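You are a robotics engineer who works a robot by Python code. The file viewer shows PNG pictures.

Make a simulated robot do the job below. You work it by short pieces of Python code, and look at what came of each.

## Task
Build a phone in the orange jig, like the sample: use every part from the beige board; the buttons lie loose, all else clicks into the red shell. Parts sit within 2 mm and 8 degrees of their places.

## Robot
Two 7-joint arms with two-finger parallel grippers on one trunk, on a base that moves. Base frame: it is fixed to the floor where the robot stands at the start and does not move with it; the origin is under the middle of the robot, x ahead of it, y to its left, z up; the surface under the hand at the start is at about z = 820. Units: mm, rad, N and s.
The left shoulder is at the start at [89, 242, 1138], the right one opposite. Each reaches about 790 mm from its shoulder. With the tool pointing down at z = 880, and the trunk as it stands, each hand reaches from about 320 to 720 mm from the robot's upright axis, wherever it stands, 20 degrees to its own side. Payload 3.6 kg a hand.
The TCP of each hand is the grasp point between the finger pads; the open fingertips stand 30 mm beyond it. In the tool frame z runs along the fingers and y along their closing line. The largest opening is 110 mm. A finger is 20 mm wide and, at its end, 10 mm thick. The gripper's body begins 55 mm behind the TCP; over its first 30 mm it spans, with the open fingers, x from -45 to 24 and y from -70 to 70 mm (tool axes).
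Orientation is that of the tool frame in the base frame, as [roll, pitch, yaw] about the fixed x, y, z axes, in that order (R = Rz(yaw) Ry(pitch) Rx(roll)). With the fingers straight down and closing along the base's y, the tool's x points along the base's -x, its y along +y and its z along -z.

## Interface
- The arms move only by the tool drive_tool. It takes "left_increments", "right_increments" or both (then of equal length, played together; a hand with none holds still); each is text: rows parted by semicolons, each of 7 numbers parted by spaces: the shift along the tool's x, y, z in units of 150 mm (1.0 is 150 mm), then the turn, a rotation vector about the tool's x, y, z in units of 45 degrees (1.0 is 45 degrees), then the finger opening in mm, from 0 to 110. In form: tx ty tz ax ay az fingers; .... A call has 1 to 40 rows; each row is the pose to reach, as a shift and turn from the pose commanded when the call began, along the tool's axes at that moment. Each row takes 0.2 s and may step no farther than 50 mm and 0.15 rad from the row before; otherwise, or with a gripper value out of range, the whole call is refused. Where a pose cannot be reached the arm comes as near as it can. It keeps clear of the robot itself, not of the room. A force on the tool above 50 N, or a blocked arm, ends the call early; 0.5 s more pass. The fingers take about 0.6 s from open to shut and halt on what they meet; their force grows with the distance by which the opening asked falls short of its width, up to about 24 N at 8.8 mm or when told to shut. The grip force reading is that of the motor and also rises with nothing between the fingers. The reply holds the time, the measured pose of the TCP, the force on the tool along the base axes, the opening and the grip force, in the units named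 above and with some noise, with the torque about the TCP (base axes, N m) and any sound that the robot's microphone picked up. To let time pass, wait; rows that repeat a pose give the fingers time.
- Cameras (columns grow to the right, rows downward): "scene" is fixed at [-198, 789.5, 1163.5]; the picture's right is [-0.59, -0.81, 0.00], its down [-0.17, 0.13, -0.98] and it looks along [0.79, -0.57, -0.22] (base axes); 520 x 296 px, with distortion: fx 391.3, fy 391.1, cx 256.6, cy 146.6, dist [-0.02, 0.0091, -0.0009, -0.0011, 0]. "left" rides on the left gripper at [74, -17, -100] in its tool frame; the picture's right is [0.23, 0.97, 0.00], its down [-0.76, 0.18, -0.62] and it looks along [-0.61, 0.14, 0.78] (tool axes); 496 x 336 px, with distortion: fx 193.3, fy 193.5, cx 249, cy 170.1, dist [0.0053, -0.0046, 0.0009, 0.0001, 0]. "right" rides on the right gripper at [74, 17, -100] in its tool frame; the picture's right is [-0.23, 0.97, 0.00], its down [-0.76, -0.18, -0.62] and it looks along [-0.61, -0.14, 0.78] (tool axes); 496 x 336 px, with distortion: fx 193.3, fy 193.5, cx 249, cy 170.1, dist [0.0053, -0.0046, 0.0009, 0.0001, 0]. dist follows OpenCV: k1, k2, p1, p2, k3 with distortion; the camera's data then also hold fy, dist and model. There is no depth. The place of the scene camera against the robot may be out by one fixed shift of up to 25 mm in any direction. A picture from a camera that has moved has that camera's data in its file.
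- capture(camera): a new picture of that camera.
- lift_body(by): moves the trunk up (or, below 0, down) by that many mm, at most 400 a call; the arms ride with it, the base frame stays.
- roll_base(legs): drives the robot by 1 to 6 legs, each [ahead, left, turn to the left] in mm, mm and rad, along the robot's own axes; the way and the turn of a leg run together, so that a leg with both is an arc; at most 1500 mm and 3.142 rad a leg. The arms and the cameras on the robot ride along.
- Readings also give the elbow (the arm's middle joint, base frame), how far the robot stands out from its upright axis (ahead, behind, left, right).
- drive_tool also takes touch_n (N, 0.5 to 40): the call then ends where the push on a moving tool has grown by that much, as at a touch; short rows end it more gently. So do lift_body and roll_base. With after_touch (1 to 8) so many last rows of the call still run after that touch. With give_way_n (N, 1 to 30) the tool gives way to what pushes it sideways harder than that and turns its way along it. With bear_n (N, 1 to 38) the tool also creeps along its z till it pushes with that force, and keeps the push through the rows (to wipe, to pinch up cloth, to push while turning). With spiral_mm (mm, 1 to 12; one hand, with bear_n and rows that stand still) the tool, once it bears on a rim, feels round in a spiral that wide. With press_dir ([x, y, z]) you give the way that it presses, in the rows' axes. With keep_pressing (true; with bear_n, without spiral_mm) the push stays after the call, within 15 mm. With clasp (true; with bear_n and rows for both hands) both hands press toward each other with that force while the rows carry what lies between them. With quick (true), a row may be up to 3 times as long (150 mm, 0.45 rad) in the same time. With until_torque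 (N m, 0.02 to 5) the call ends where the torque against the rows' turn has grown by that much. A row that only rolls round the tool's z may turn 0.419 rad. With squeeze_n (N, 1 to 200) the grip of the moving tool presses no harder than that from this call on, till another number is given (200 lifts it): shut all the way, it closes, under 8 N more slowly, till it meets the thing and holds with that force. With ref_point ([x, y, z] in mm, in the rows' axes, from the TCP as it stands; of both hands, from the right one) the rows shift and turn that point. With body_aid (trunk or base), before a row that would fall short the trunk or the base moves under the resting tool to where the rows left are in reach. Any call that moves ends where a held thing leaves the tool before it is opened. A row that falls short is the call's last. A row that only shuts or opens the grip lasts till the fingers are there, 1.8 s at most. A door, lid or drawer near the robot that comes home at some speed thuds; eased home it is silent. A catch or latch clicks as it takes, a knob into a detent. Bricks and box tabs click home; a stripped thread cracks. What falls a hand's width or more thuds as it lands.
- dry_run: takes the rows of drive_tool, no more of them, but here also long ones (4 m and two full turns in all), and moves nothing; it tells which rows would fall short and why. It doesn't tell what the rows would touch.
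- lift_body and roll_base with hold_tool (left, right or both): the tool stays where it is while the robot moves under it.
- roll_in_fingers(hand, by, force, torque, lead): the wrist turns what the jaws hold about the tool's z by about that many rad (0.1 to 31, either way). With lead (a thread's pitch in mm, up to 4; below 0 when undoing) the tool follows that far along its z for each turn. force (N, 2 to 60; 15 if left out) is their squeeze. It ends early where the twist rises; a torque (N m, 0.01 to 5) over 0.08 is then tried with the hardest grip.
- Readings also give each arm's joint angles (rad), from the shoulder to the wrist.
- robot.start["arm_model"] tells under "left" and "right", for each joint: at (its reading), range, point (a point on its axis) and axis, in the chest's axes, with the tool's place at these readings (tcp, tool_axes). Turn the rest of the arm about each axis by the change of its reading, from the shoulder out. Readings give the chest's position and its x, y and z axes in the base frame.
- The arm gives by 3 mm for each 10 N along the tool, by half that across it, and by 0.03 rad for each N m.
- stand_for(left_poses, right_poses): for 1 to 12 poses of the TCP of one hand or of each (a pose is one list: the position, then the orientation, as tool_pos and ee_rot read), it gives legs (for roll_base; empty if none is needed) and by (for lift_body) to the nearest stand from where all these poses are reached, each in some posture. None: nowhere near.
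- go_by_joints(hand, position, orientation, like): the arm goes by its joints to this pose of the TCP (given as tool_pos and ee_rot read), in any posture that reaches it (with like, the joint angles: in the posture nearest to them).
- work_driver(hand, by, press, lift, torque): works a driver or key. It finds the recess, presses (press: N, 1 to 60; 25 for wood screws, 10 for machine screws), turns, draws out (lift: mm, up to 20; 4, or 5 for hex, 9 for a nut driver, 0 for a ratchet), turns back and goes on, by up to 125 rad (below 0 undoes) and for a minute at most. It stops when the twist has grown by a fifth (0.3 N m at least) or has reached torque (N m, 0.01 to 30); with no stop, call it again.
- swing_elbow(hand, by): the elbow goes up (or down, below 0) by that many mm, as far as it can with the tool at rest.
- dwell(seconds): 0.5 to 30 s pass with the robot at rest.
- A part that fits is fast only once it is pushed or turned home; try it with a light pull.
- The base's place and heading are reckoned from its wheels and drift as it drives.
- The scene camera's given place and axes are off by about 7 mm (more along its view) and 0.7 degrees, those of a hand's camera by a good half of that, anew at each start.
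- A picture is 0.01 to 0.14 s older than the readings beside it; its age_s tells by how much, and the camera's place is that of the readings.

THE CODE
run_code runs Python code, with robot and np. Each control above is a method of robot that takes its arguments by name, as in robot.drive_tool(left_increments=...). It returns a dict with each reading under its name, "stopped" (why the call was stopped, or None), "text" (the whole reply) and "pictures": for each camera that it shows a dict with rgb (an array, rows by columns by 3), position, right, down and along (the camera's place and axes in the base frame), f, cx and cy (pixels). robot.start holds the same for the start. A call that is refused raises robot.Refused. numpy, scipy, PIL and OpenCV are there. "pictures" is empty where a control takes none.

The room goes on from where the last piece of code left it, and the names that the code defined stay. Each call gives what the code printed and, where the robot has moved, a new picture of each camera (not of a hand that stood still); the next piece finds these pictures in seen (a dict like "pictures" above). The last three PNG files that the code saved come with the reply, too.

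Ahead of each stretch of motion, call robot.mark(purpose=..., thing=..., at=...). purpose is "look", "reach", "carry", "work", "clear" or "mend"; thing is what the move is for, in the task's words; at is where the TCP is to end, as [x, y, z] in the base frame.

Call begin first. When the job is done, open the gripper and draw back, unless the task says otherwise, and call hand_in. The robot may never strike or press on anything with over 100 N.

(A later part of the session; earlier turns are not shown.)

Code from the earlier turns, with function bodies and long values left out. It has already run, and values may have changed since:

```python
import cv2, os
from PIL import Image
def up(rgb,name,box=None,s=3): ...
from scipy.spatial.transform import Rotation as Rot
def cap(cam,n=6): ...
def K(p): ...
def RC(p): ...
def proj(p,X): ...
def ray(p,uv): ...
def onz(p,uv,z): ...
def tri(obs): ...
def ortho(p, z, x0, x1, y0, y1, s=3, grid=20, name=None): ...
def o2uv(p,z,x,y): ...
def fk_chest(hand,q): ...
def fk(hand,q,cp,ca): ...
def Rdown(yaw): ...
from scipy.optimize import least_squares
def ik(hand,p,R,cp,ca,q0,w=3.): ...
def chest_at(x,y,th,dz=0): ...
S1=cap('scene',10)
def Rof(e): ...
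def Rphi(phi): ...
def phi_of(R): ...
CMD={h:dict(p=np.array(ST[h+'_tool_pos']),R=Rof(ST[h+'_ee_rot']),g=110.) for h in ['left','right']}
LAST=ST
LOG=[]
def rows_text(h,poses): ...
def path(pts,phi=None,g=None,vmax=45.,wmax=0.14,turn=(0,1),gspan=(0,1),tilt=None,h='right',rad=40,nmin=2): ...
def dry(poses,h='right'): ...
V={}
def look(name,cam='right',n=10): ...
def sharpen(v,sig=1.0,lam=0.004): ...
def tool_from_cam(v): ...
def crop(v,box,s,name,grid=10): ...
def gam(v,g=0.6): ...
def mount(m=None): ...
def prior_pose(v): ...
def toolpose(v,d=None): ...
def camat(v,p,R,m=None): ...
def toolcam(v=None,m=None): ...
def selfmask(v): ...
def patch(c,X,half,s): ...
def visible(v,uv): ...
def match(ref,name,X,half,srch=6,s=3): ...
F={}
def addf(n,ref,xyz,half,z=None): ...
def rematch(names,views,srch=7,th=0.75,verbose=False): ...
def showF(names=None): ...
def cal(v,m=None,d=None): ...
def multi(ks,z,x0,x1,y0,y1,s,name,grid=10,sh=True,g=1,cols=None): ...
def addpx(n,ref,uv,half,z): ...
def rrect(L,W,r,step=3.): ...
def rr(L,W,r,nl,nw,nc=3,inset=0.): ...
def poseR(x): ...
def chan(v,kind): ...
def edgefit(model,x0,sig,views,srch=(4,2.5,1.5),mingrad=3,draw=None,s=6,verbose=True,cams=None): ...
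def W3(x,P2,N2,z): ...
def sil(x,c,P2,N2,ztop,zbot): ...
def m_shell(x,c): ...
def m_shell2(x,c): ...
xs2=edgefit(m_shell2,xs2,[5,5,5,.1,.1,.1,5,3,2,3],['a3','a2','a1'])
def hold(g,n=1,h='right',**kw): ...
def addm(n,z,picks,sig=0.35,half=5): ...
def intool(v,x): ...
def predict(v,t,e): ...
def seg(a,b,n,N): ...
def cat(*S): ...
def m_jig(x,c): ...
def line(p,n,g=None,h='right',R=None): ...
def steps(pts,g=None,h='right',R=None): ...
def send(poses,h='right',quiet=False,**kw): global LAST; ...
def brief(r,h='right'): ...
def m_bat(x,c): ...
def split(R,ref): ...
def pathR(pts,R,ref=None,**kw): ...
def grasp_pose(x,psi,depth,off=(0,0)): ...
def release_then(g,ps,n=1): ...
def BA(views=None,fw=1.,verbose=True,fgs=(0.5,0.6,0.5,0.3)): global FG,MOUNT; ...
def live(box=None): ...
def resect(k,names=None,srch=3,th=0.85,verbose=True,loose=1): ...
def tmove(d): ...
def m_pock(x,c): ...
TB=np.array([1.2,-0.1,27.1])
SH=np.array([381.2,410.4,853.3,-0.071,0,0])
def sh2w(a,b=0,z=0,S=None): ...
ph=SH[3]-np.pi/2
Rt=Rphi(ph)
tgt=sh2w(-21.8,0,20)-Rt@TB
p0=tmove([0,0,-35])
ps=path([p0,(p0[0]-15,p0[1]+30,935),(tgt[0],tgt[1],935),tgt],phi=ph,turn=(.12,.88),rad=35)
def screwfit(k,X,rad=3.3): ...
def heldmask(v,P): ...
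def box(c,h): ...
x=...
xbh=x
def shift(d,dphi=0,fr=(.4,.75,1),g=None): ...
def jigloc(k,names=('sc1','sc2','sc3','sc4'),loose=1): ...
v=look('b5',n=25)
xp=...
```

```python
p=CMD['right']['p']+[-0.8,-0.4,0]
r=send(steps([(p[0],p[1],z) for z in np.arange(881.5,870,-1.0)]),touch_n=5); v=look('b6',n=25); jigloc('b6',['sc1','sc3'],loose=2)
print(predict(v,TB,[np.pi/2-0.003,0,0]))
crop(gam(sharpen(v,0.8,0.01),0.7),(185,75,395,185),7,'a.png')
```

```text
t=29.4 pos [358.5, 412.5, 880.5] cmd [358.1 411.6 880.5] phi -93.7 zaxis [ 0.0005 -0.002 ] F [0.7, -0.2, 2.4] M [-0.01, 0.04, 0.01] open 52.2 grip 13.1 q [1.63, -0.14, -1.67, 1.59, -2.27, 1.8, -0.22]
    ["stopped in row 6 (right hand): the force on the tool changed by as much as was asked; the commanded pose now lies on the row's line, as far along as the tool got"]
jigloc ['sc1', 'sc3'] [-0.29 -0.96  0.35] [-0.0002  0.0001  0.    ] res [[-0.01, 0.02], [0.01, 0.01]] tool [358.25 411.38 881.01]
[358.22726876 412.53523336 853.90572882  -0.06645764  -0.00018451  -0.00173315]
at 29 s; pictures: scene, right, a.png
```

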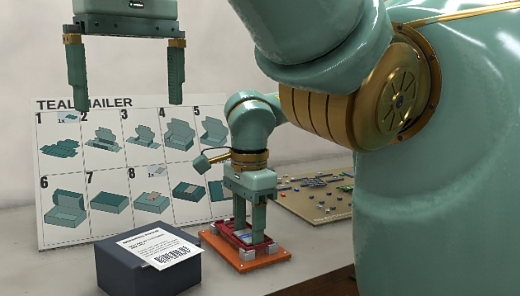

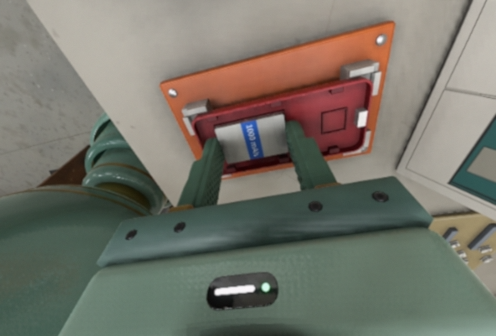

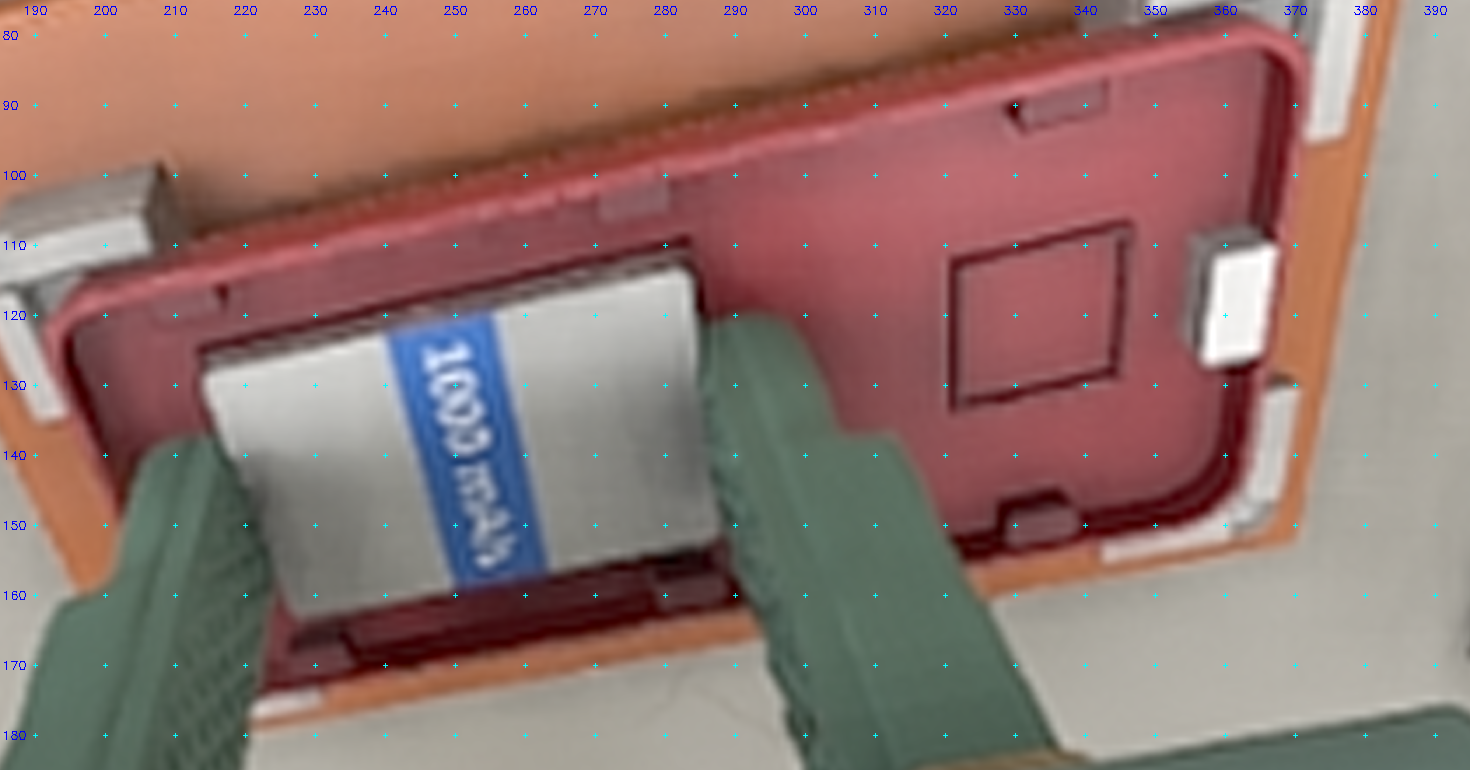

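```python
robot.mark(purpose="work",thing="battery",at=[358.3,410.3,877.5])
p=CMD['right']['p'].copy()
r=send(steps([p+[0,-0.5,0],p+[0,-1.0,0],p+[0,-1.3,0],p+[0,-1.3,0],p+[0,-1.3,0]]),bear_n=5)
print(r['text'][-400:])
v=look('b7',n=25); jigloc('b7',['sc1','sc3'],loose=2)
print(predict(v,TB,[np.pi/2-0.003,0,0]))
crop(gam(sharpen(v,0.8,0.01),0.7),(185,75,395,185),7,'a.png')
```

```text
t=30.6 pos [358.4, 412.3, 880.4] cmd [358.4 412.3 880.4] phi -93.7 zaxis [0.0027 0.0008] F [0.9, 1.3, 6.3] M [0.01, 0.05, 0.02] open 52.1 grip 12.9 q [1.62, -0.14, -1.67, 1.59, -2.27, 1.8, -0.22]
    ['right_mean force: [1.06, 0.79, 5.44]']
8, -1.674, 1.59, -2.269, 1.798, -0.218]
right_elbow: [406.1, 128.0, 1096.7]
right joints allow a turn about the tool's z of: [3.491, -2.967]
trunk travel left (down, up): [-258.0, 505.0]
robot x, y, heading: [4.4, 257.7, 0.106]
stands out: [456.0, 280.0, 562.0, 302.0]
chest position: [70.4, 262.7, 1145.8]
chest axes: [[0.9766, 0.1052, -0.1876], [-0.1072, 0.9942, -0.0002], [0.1865, 0.0203, 0.9822]]
jigloc ['sc1', 'sc3'] [-0.01 -0.49  0.57] [ 0.0001 -0.0001  0.0005] res [[-0.02, 0.03], [0.02, -0.0]] tool [358.05 411.19 880.81]
[358.09564891 412.42161766 853.71250185  -0.06702872  -0.0024359    0.0012969 ]
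at 31 s; pictures: scene, a.png
```

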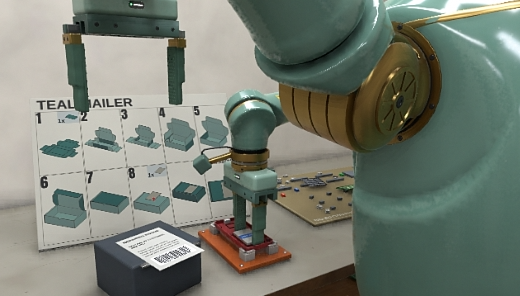

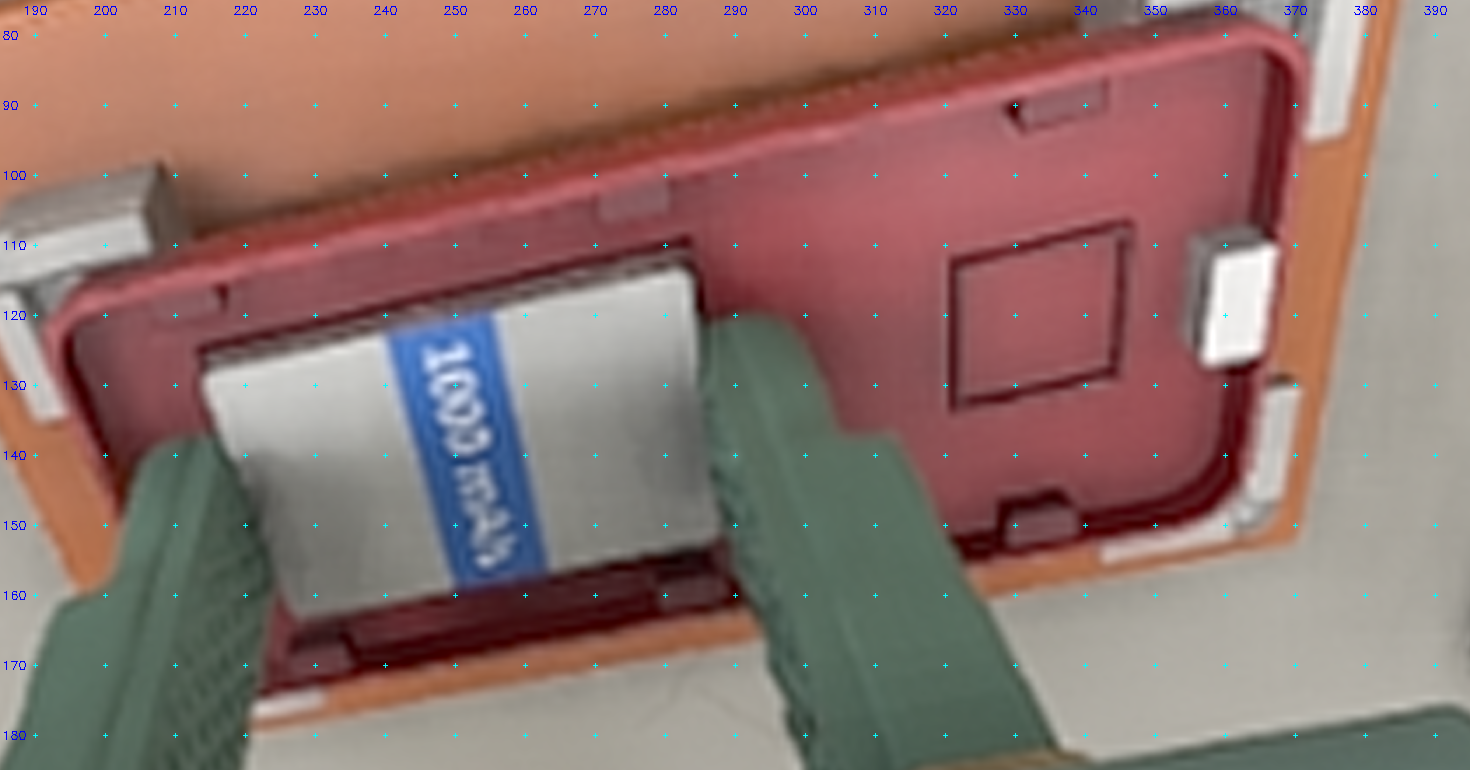

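```python
ims=[crop(gam(sharpen(look(k+'x',n=60) if k=='b7' else V[k],0.8,0.004),0.8),bx,15,None,grid=5) for k in ['b5','b7'] for bx in [(205,112,255,142),(250,100,300,130)]]
Image.fromarray(np.vstack([np.hstack(ims[:2]),np.hstack(ims[2:])])).save('a.png')
tc=toolcam()
for z in [27.1,30,32,33,34]: print(z,proj(tc,[[1.2+17.1,26.4,z],[1.2+17.1,-26.6,z]]).round(1).tolist())
up(np.clip(cap('left',20)['rgb'],0,255),'b.png',(80,15,160,115),10)
```

```text
27.1 [[283.5, 112.9], [213.6, 128.6]]
30 [[282.9, 111.3], [214.1, 126.8]]
32 [[282.6, 110.2], [214.4, 125.7]]
33 [[282.4, 109.7], [214.6, 125.1]]
34 [[282.2, 109.2], [214.8, 124.5]]
at 31 s; pictures: a.png, b.png
```

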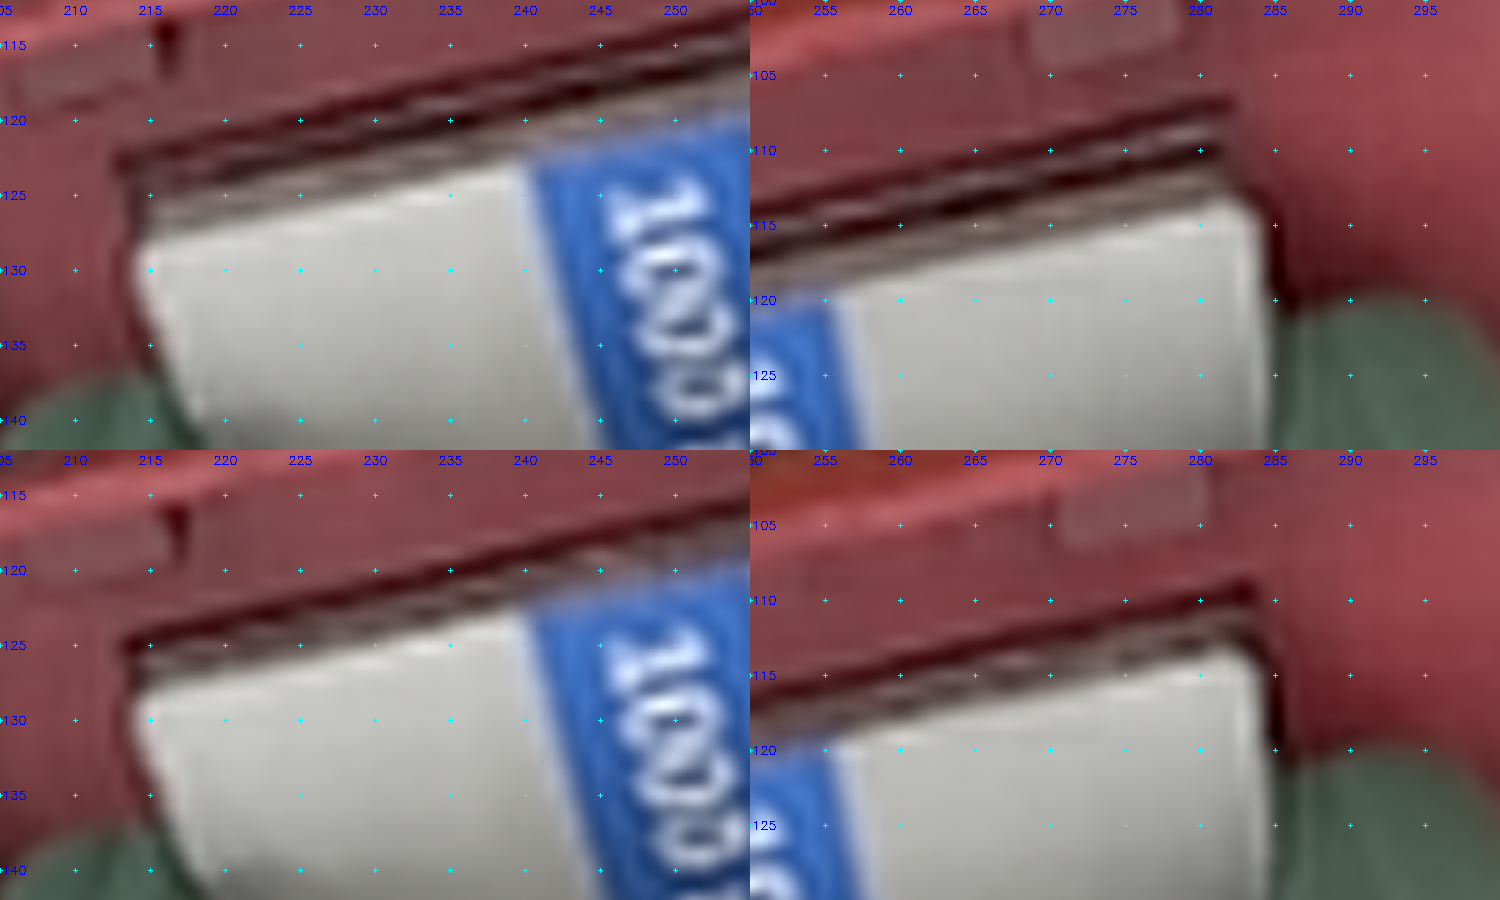

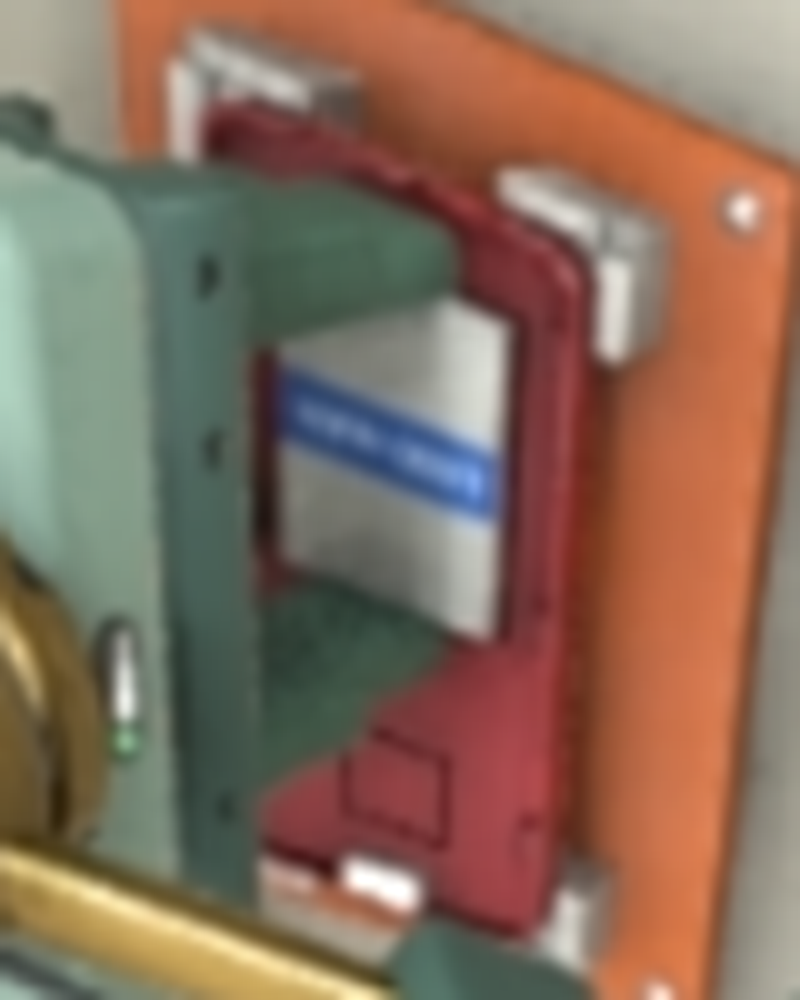

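```python
p=CMD['right']['p'].copy()
r=send(steps([p,p]),bear_n=14,spiral_mm=2.5,squeeze_n=24)
v=look('b8',n=25); jigloc('b8',['sc1','sc3'],loose=2)
print(predict(v,TB,[np.pi/2-0.003,0,0]))
crop(gam(sharpen(v,0.8,0.01),0.7),(185,75,395,185),7,'a.png')
```

```text
t=37.8 pos [360.1, 413.4, 880.4] cmd [360.1 413.4 880.4] phi -93.0 zaxis [-0.005  -0.0067] F [-1.9, -1.0, 1.8] M [0.04, 0.05, -0.05] open 52.3 grip 23.0 q [1.64, -0.14, -1.68, 1.57, -2.24, 1.79, -0.24]
    ['right_mean force: [0.35, -0.91, 7.81]', 'the right tool went since the first touch: [2.1, 0.9, 0.2]', 'stopped in row 2 (right hand): it sank and bears again, or is held from two sides; the commanded pose is now the measured one']
jigloc ['sc1', 'sc3'] [-0.51 -0.55  1.07] [ 0.0004 -0.0001 -0.0002] res [[-0.05, 0.03], [0.04, 0.02]] tool [359.58 411.84 880.89]
[359.41868596 412.88840144 853.78827098  -0.05566687   0.00440226  -0.00608875]
at 38 s; pictures: scene, a.png
```

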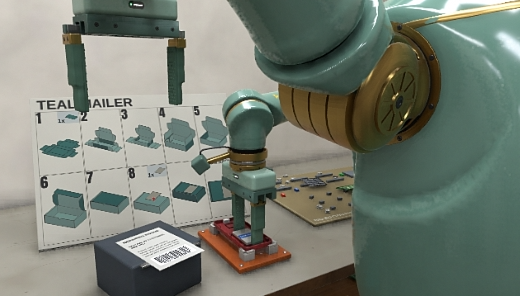

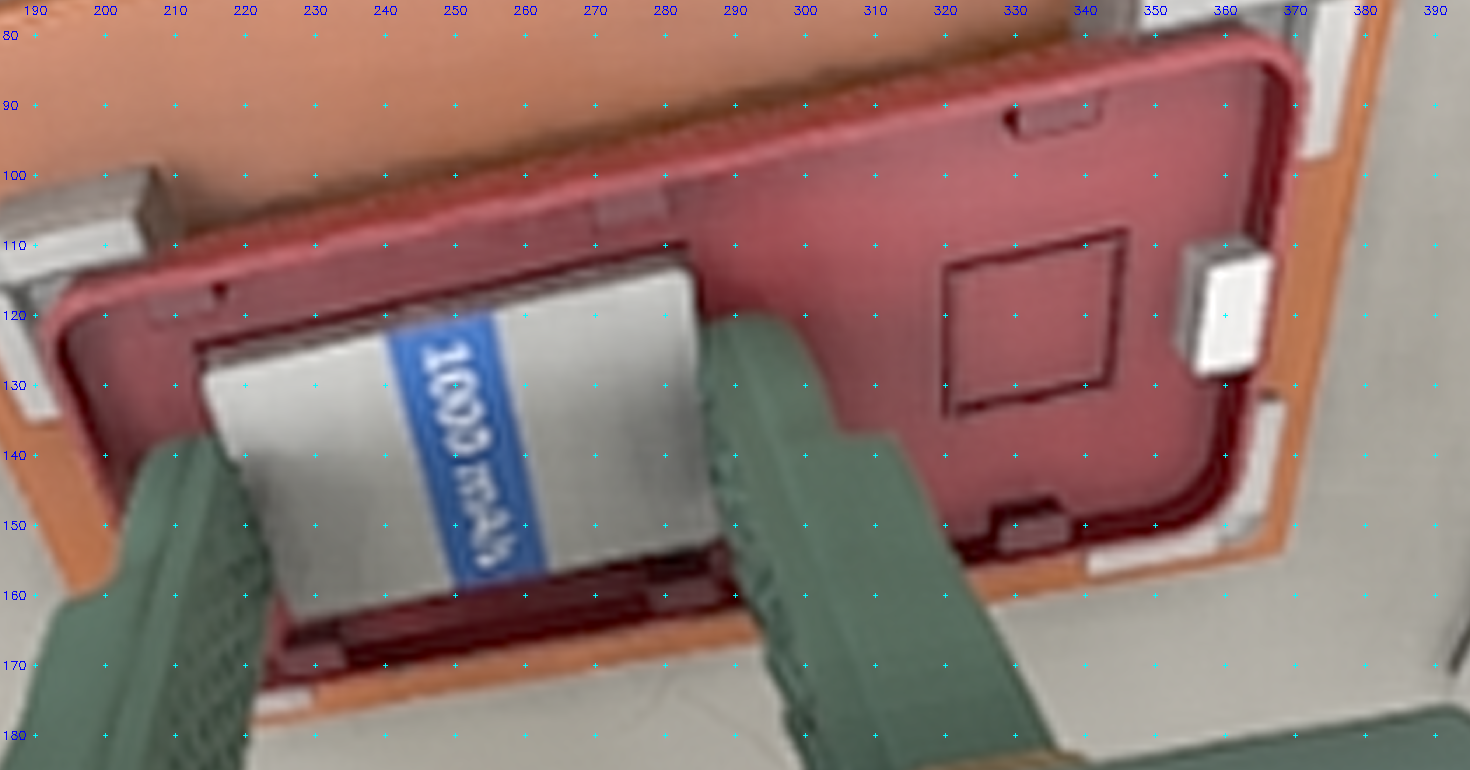

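```python
def lookL(name,n=40):
    v=cap('left',n); v['p0']=v['R0']=None; v['mask']=np.zeros((336,496),np.uint8); v['d']=np.zeros(6)
    c=cal('L1'); v['position']=c['position'].copy(); v['right'],v['down'],v['along']=RC(c); V[name]=v; return v
def m_pock2(x,c):
    # x: pose(6), bat cx,L,W, spk cx,L,W, z, t
    out=[]; cl=poseR(x).T@(c['position']-x[:3])
    for (cx,L,W) in ((x[6],x[7],x[8]),(x[9],x[10],x[11])):
        P2,N2=rr(L,W,1.5,10 if L>30 else 4,8 if L>30 else 4,0); P2=P2+[cx,0]
        outer=((cl[:2]-P2)*N2).sum(1)>0
        out.append((*W3(x,P2+N2*outer[:,None]*x[13],N2,x[12]),'r','v'))
    return out
xs3=edgefit(m_shell2,xs2,[5,5,5,.1,1e-4,1e-4,5,3,2,3]*np.ones(10),['a3','a2','a1'])
xs3[4:6]=0
xq=edgefit(m_pock2,np.r_[xs3[:4],0,0,-22,53.8,35,42,17,17,-5.3,0.9],[1e-3]*6+[2,2,2,2,2,2,3,1],['a3','a2','a1','r1'],srch=(2,1.5,1.2),mingrad=2)
vL=lookL('Lb8')
ns=['sc1','sc2','sc3']
for n in ns: print(n,proj(cal('Lb8'),F[n]['X']),screwfit('Lb8',F[n]['X']),F[n]['obs'].get('L1'))
crop(gam(sharpen(vL,0.7,0.01),0.8),(85,15,165,115),10,'a.png',grid=5)
Sb=cap('scene',40); crop(sharpen(Sb,0.6,0.02),(205,205,285,260),16,'b.png',grid=0)
```

```text
x [432.983, 76.54, 840.783, -0.132, -0.005, 0.02, 129.751, 58.608, 4.044, 8.529] 
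   sd [0.109, 0.036, 0.271, 0.001, 0.0, 0.0, 0.227, 0.103, 1.531, 0.253] n 176 rms 0.53
x [432.983, 76.54, 840.783, -0.132, -0.0, 0.001, -22.101, 54.776, 35.7, 41.829, 17.547, 17.767, -5.678, -0.018] 
   sd [0.001, 0.001, 0.001, 0.001, 0.001, 0.001, 0.076, 0.148, 0.089, 0.115, 0.188, 0.178, 0.166, 0.115] n 176 rms 0.55
sc1 [153.84694012  34.7259469 ] [153.80156042  35.7736261 ] [153.90569028  34.95726201]
sc2 [96.08784079  9.08853099] [96.05215521  9.65511908] [96.03200254  8.94113471]
sc3 [145.32899833 114.00353948] [145.44145711 114.50530969] None
at 38 s; pictures: a.png, b.png
```

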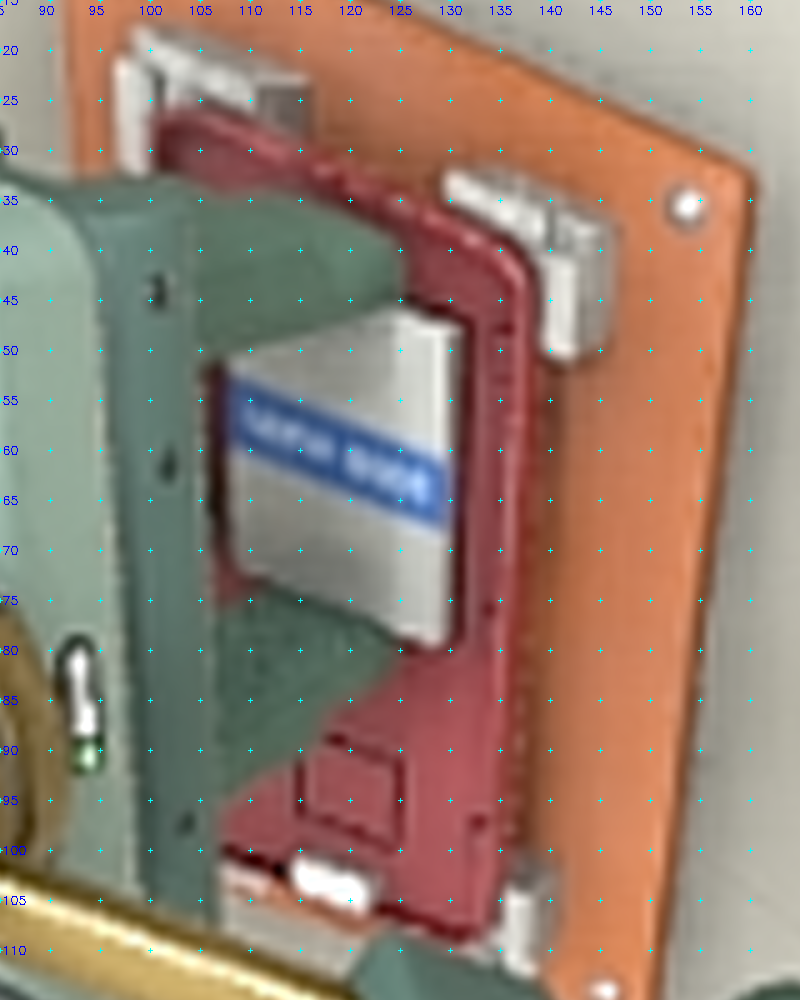

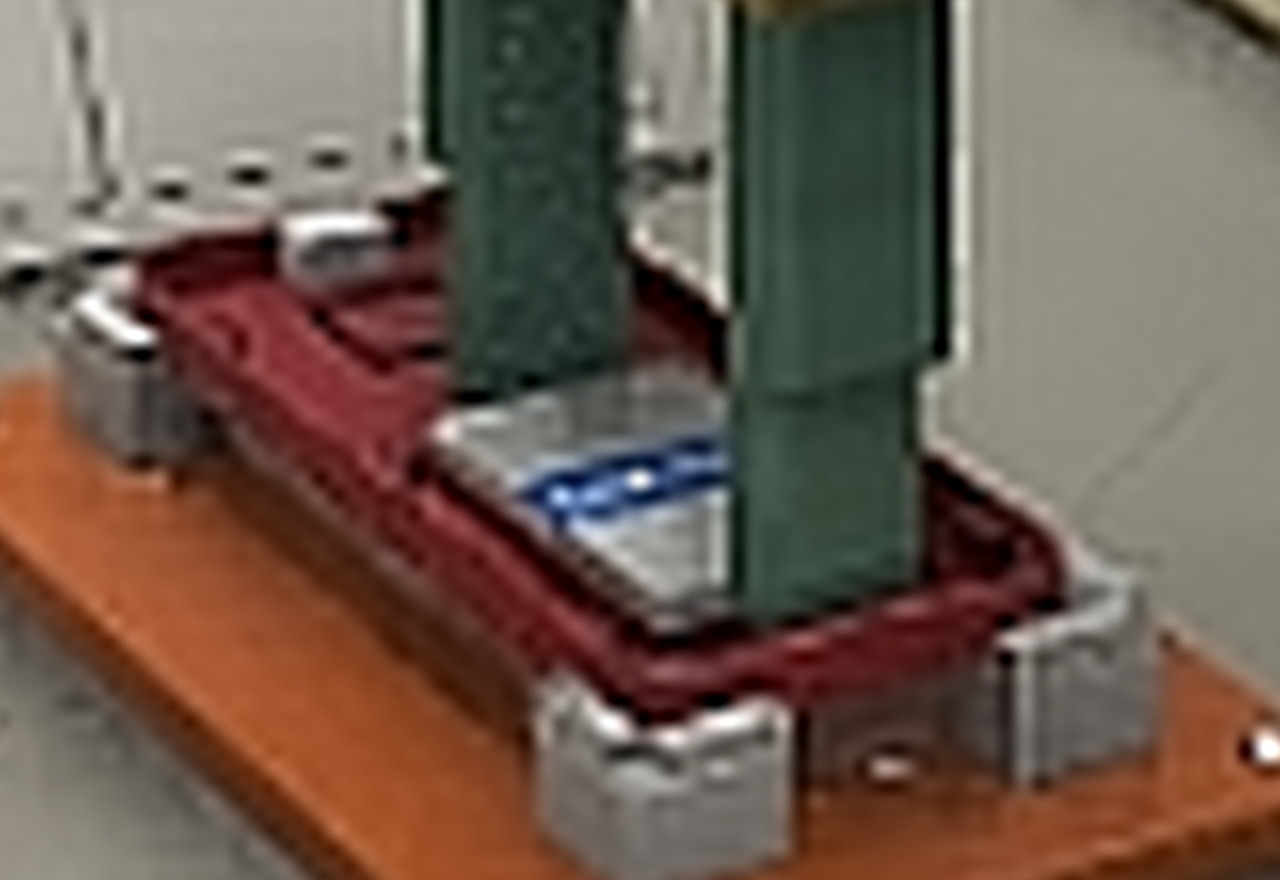

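```python
robot.mark(purpose="work",thing="battery",at=[359.3,412.5,878])
p=CMD['right']['p']+[-0.8,-0.8,0]
r=send(steps([p]*6),bear_n=24)
v=look('b9',n=25); jigloc('b9',['sc1','sc3'],loose=3)
print(predict(v,TB,[np.pi/2-0.003,0,0]))
crop(gam(sharpen(v,0.8,0.01),0.7),(185,75,395,185),7,'a.png')
```

```text
t=39.2 pos [359.9, 413.3, 879.9] cmd [359.9 413.3 879.9] phi -92.9 zaxis [-0.0007 -0.002 ] F [0.6, -2.2, 23.4] M [-0.04, -0.03, -0.09] open 52.3 grip 23.1 q [1.63, -0.14, -1.68, 1.57, -2.25, 1.78, -0.24]
    ['right_mean force: [0.48, -1.91, 22.64]']
jigloc ['sc1', 'sc3'] [-0.74 -0.82  0.59] [-0.     -0.0001 -0.0019] res [[-0.02, -0.01], [0.01, 0.02]] tool [359.48 411.7  880.53]
[359.43263828 412.87718794 853.43124661  -0.05569597   0.00022452  -0.00115855]
at 39 s; pictures: scene, a.png
```

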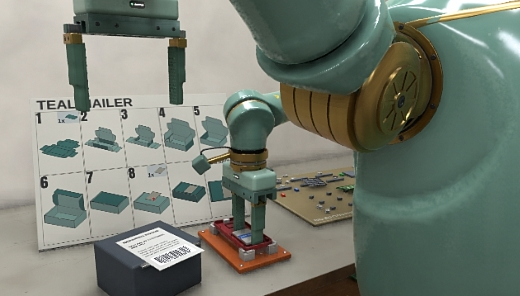

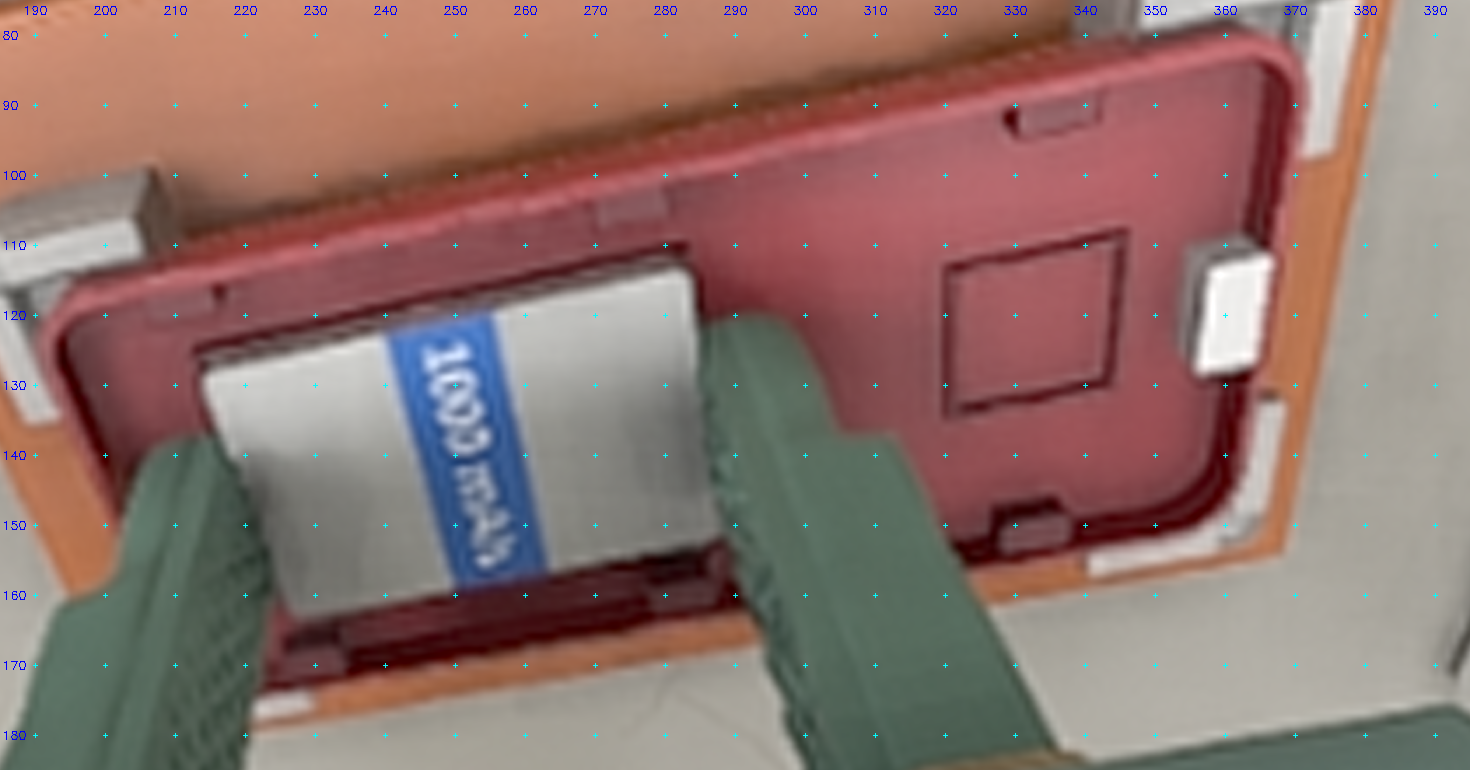

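```python
print(LAST['text']); print(set().union(*[set(l[0].keys()) for l in LOG]))
Sb=cap('scene',40); Sb['d']=np.zeros(6); Sb['p0']=Sb['R0']=None; Sb['mask']=np.zeros((400,600),np.uint8); V['Sb']=Sb
crop(S1,(195,210,300,280),14,'a.png',grid=5)
crop(Sb,(195,210,300,280),14,'b.png',grid=5)
print(proj(Sb,[F[n]['X'] for n in ['sc1','sc2','sc3']]))
```

```text
time_s: 39.2
left_tool_pos: [296.7, 628.3, 1134.7]
left_ee_rot: [3.139, 0.008, -3.03]
left_force: [0.8, 0.3, -0.2]
left_mean force: [0.11, -0.06, -0.04]
left_moment: [-0.04, -0.02, 0.03]
left_opening: 110.1
left_grasp_force: 0.1
left_joint angles: [0.37, 2.244, 0.164, 2.215, 2.845, -1.733, 1.126]
left_elbow: [31.3, 743.3, 1343.4]
right_tool_pos: [359.9, 413.3, 879.9]
right_ee_rot: [-3.141, 0.002, 1.52]
right_force: [0.6, -2.2, 23.4]
right_mean force: [0.48, -1.91, 22.64]
right_moment: [-0.04, -0.03, -0.09]
right_opening: 52.3
right_grasp_force: 23.1
right_joint angles: [1.634, -0.143, -1.682, 1.574, -2.25, 1.784, -0.236]
right_elbow: [408.7, 126.8, 1099.5]
right joints allow a turn about the tool's z of: [3.491, -2.793]
trunk travel left (down, up): [-258.0, 505.0]
robot x, y, heading: [4.4, 257.7, 0.106]
stands out: [456.0, 280.0, 561.0, 303.0]
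chest position: [71.2, 262.3, 1145.0]
chest axes: [[0.9768, 0.1054, -0.1867], [-0.1072, 0.9942, 0.0003], [0.1857, 0.0197, 0.9824]]
{'stopped in row 8 (right hand)', 'left_mean force', 'left_ee_rot', 'chest axes', 'stopped in row 6 (right hand)', 'right_grasp_force', 'stands out', 'right_tool_pos', 'left_force', 'left_joint angles', 'left_moment', 'left_elbow', 'the right tool went since the first touch', 'right_ee_rot', 'right_moment', 'right_mean force', 'left_opening', 'text', 'chest position', "right joints allow a turn about the tool's z of", 'right_opening', 'stopped', 'right_force', 'right_joint angles', 'time_s', 'trunk travel left (down, up)', 'robot x, y, heading', 'left_tool_pos', 'right_elbow', 'stopped in row 2 (right hand)', 'left_grasp_force'}
[[239.08984592 261.16207609]
 [281.14398249 247.63810864]
 [201.68809752 229.12775447]]
at 39 s; pictures: a.png, b.png
```

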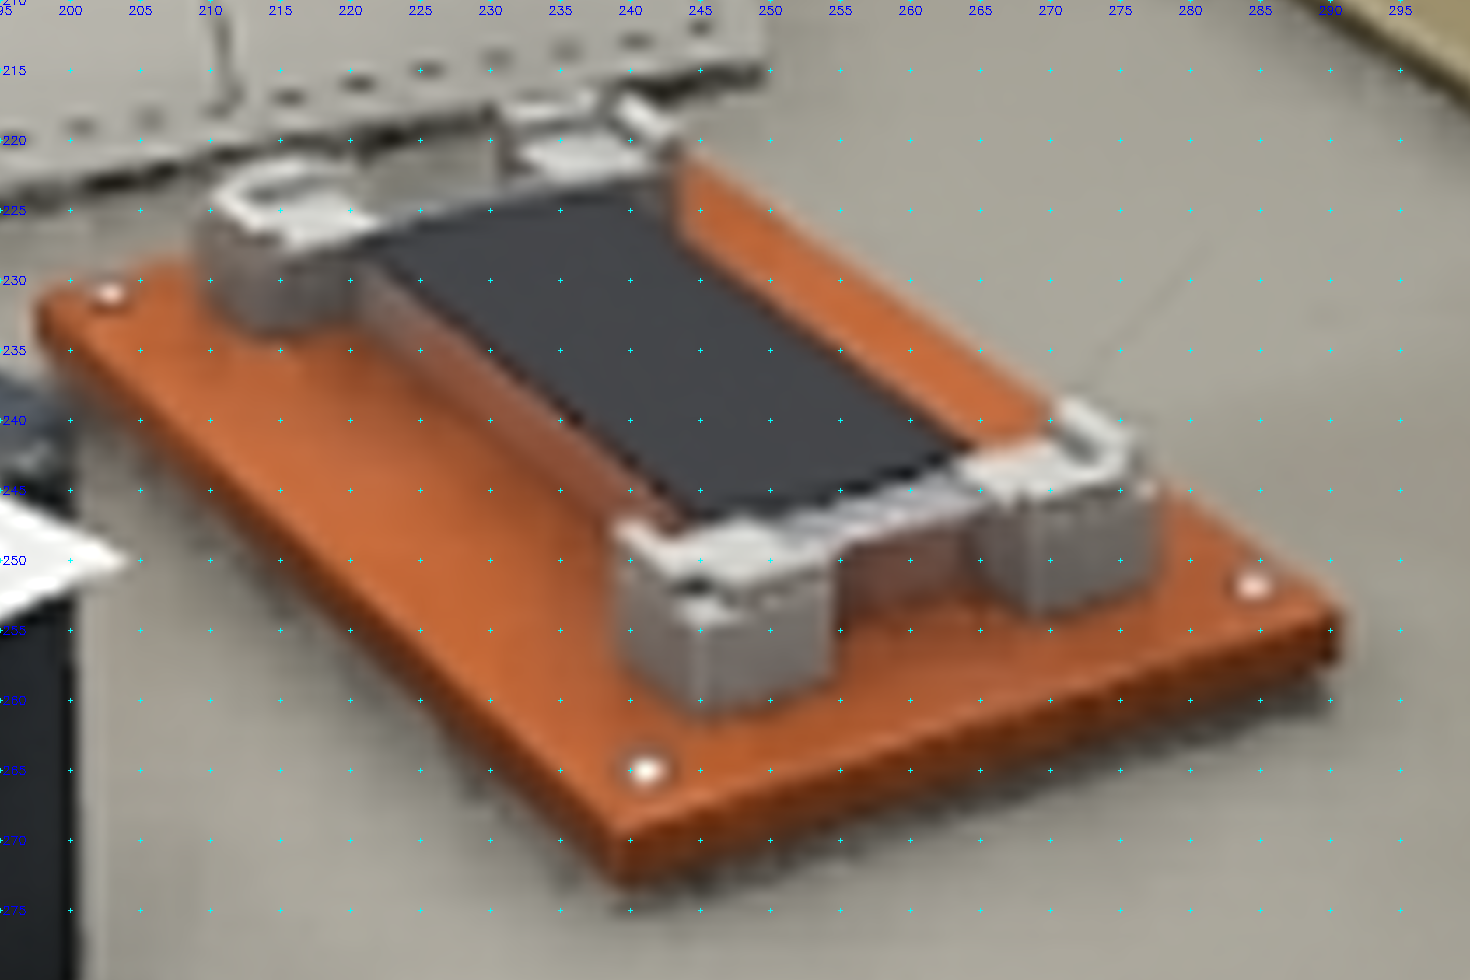

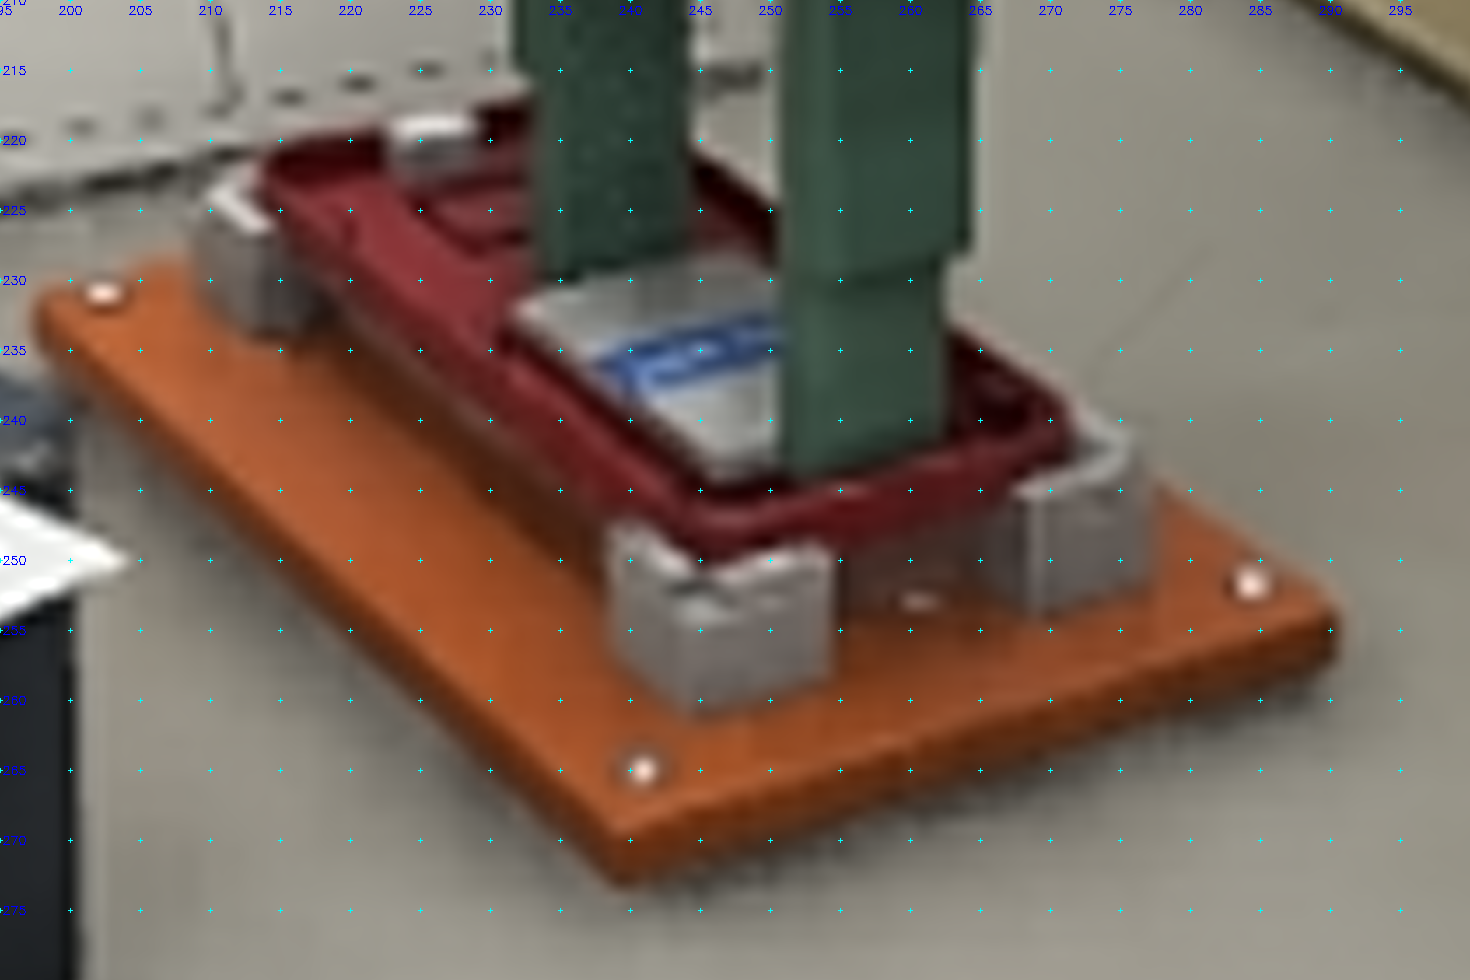

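```python
def reg(a,b,box):
    x0,y0,x1,y1=box; A=chan(a,'lum')[y0:y1,x0:x1]; B=chan(b,'lum')[y0:y1,x0:x1]; M=np.eye(2,3,dtype=np.float32)
    cc,M=cv2.findTransformECC(A,B,M,cv2.MOTION_TRANSLATION,(3,100,1e-6),None,1); return round(cc,3),M[:,2].round(2)
for nm,bx in dict(sign=(60,110,200,200),printer=(110,230,190,290),sc1=(234,260,250,276),sc2=(279,246,294,260),sc3=(197,226,208,238)).items(): print(nm,reg(S1,Sb,bx))
obsS={'sc1':(240.8,265.0),'sc2':(284.2,251.6),'sc3':(202.3,230.9)}
X=np.array([F[n]['X'] for n in obsS]); U=np.array(list(obsS.values()))
f=lambda d: np.r_[(proj(cal('Sb',None,d),X)-U).ravel()/0.25,d/np.r_[15,15,15,.012,.012,.012]]
Sb['d']=least_squares(f,np.zeros(6),x_scale=[1,1,1,.001,.001,.001]).x; print(Sb['d'],proj(cal('Sb'),X)-U)
cS=cal('Sb'); c9=cal('b9')
print('bat corner far-left',tri([(cS,(231.6,232.0)),(c9,(283.6,112.7))]))
print('bat corner near-left',tri([(cS,(246.7,242.9)),(c9,(213.5,128.5))]))
print('stripe',tri([(cS,(236.6,235.7)),(c9,(255.3,119.2))]),tri([(cS,(240,238.2)),(c9,(240,122.7))]))
print('torch top',tri([(cS,(225.9,218.8)),(c9,(361.3,119.7))]))
def outline(im,c,P,box,s,col=(0,255,255)):
    for p in proj(c,P): cv2.circle(im,tuple(((p-box[:2])*s*16).astype(int)),20,col,-1,cv2.LINE_AA,4)
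x9=edgefit(m_pock2,np.r_[SH-[0,0,.7,0,0,0],xq[6:]],[2,2,.3,.02,1e-4,1e-4]+[.02]*8,['b9'],srch=(2,1.5,1.2),mingrad=2)
bx=np.array((205,210,280,260)); im=crop(Sb,bx,19,None,grid=0); P2,N2=rr(130,58.3,8.5,30,14)
outline(im,cS,W3(x9,P2,N2,0)[0],bx,19); outline(im,cS,W3(predict(V['b9'],TB,[np.pi/2,0,0]),*rr(53,34,1,12,8,0),0)[0],bx,19,(255,255,0)); Image.fromarray(im).save('a.png')
bx=np.array((185,70,385,180)); im=crop(gam(sharpen(c9,.8,.01),.7),bx,7.5,None,grid=0); outline(im,c9,W3(x9,P2,N2,0)[0],bx,7.5); Image.fromarray(im).save('b.png')
```

```text
sign (0.977, array([-0.03, -0.01], dtype=float32))
printer (1.0, array([-0.,  0.], dtype=float32))
sc1 (0.913, array([-0.2 , -0.19], dtype=float32))
sc2 (0.962, array([-0.23, -0.02], dtype=float32))
sc3 (0.788, array([-0.18,  0.23], dtype=float32))
[20.17500458 -7.34034113 -4.68760235 -0.01174056  0.00733056  0.00406946] [[-0.00095378  0.05877659]
 [-0.0487985  -0.11312774]
 [ 0.05215356  0.05574861]]
bat corner far-left (array([386.97415254, 427.43484047, 851.06449061]), [array([-0.08,  0.04]), array([-0.03,  0.24])])
bat corner near-left (array([333.31173868, 430.61828093, 852.13778654]), [array([-0.12,  0.07]), array([-0.  ,  0.31])])
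stripe (array([366.13579147, 429.56201449, 852.65391209]), [array([ 0.12, -0.06]), array([ 0.03, -0.34])]) (array([354.44248543, 430.04271317, 852.57481946]), [array([ 0.1 , -0.06]), array([ 0.01, -0.27])])
torch top (array([440.79635828, 406.87348746, 853.20734245]), [array([-0.09,  0.04]), array([-0.07,  0.27])])
x [380.406, 410.717, 852.894, -0.064, -0.0, -0.0, -22.102, 54.776, 35.701, 41.83, 17.551, 17.766, -5.677, -0.014] 
   sd [0.143, 0.151, 0.273, 0.002, 0.0, 0.0, 0.02, 0.02, 0.02, 0.02, 0.02, 0.02, 0.02, 0.02] n 28 rms 0.64
at 39 s; pictures: a.png, b.png
```

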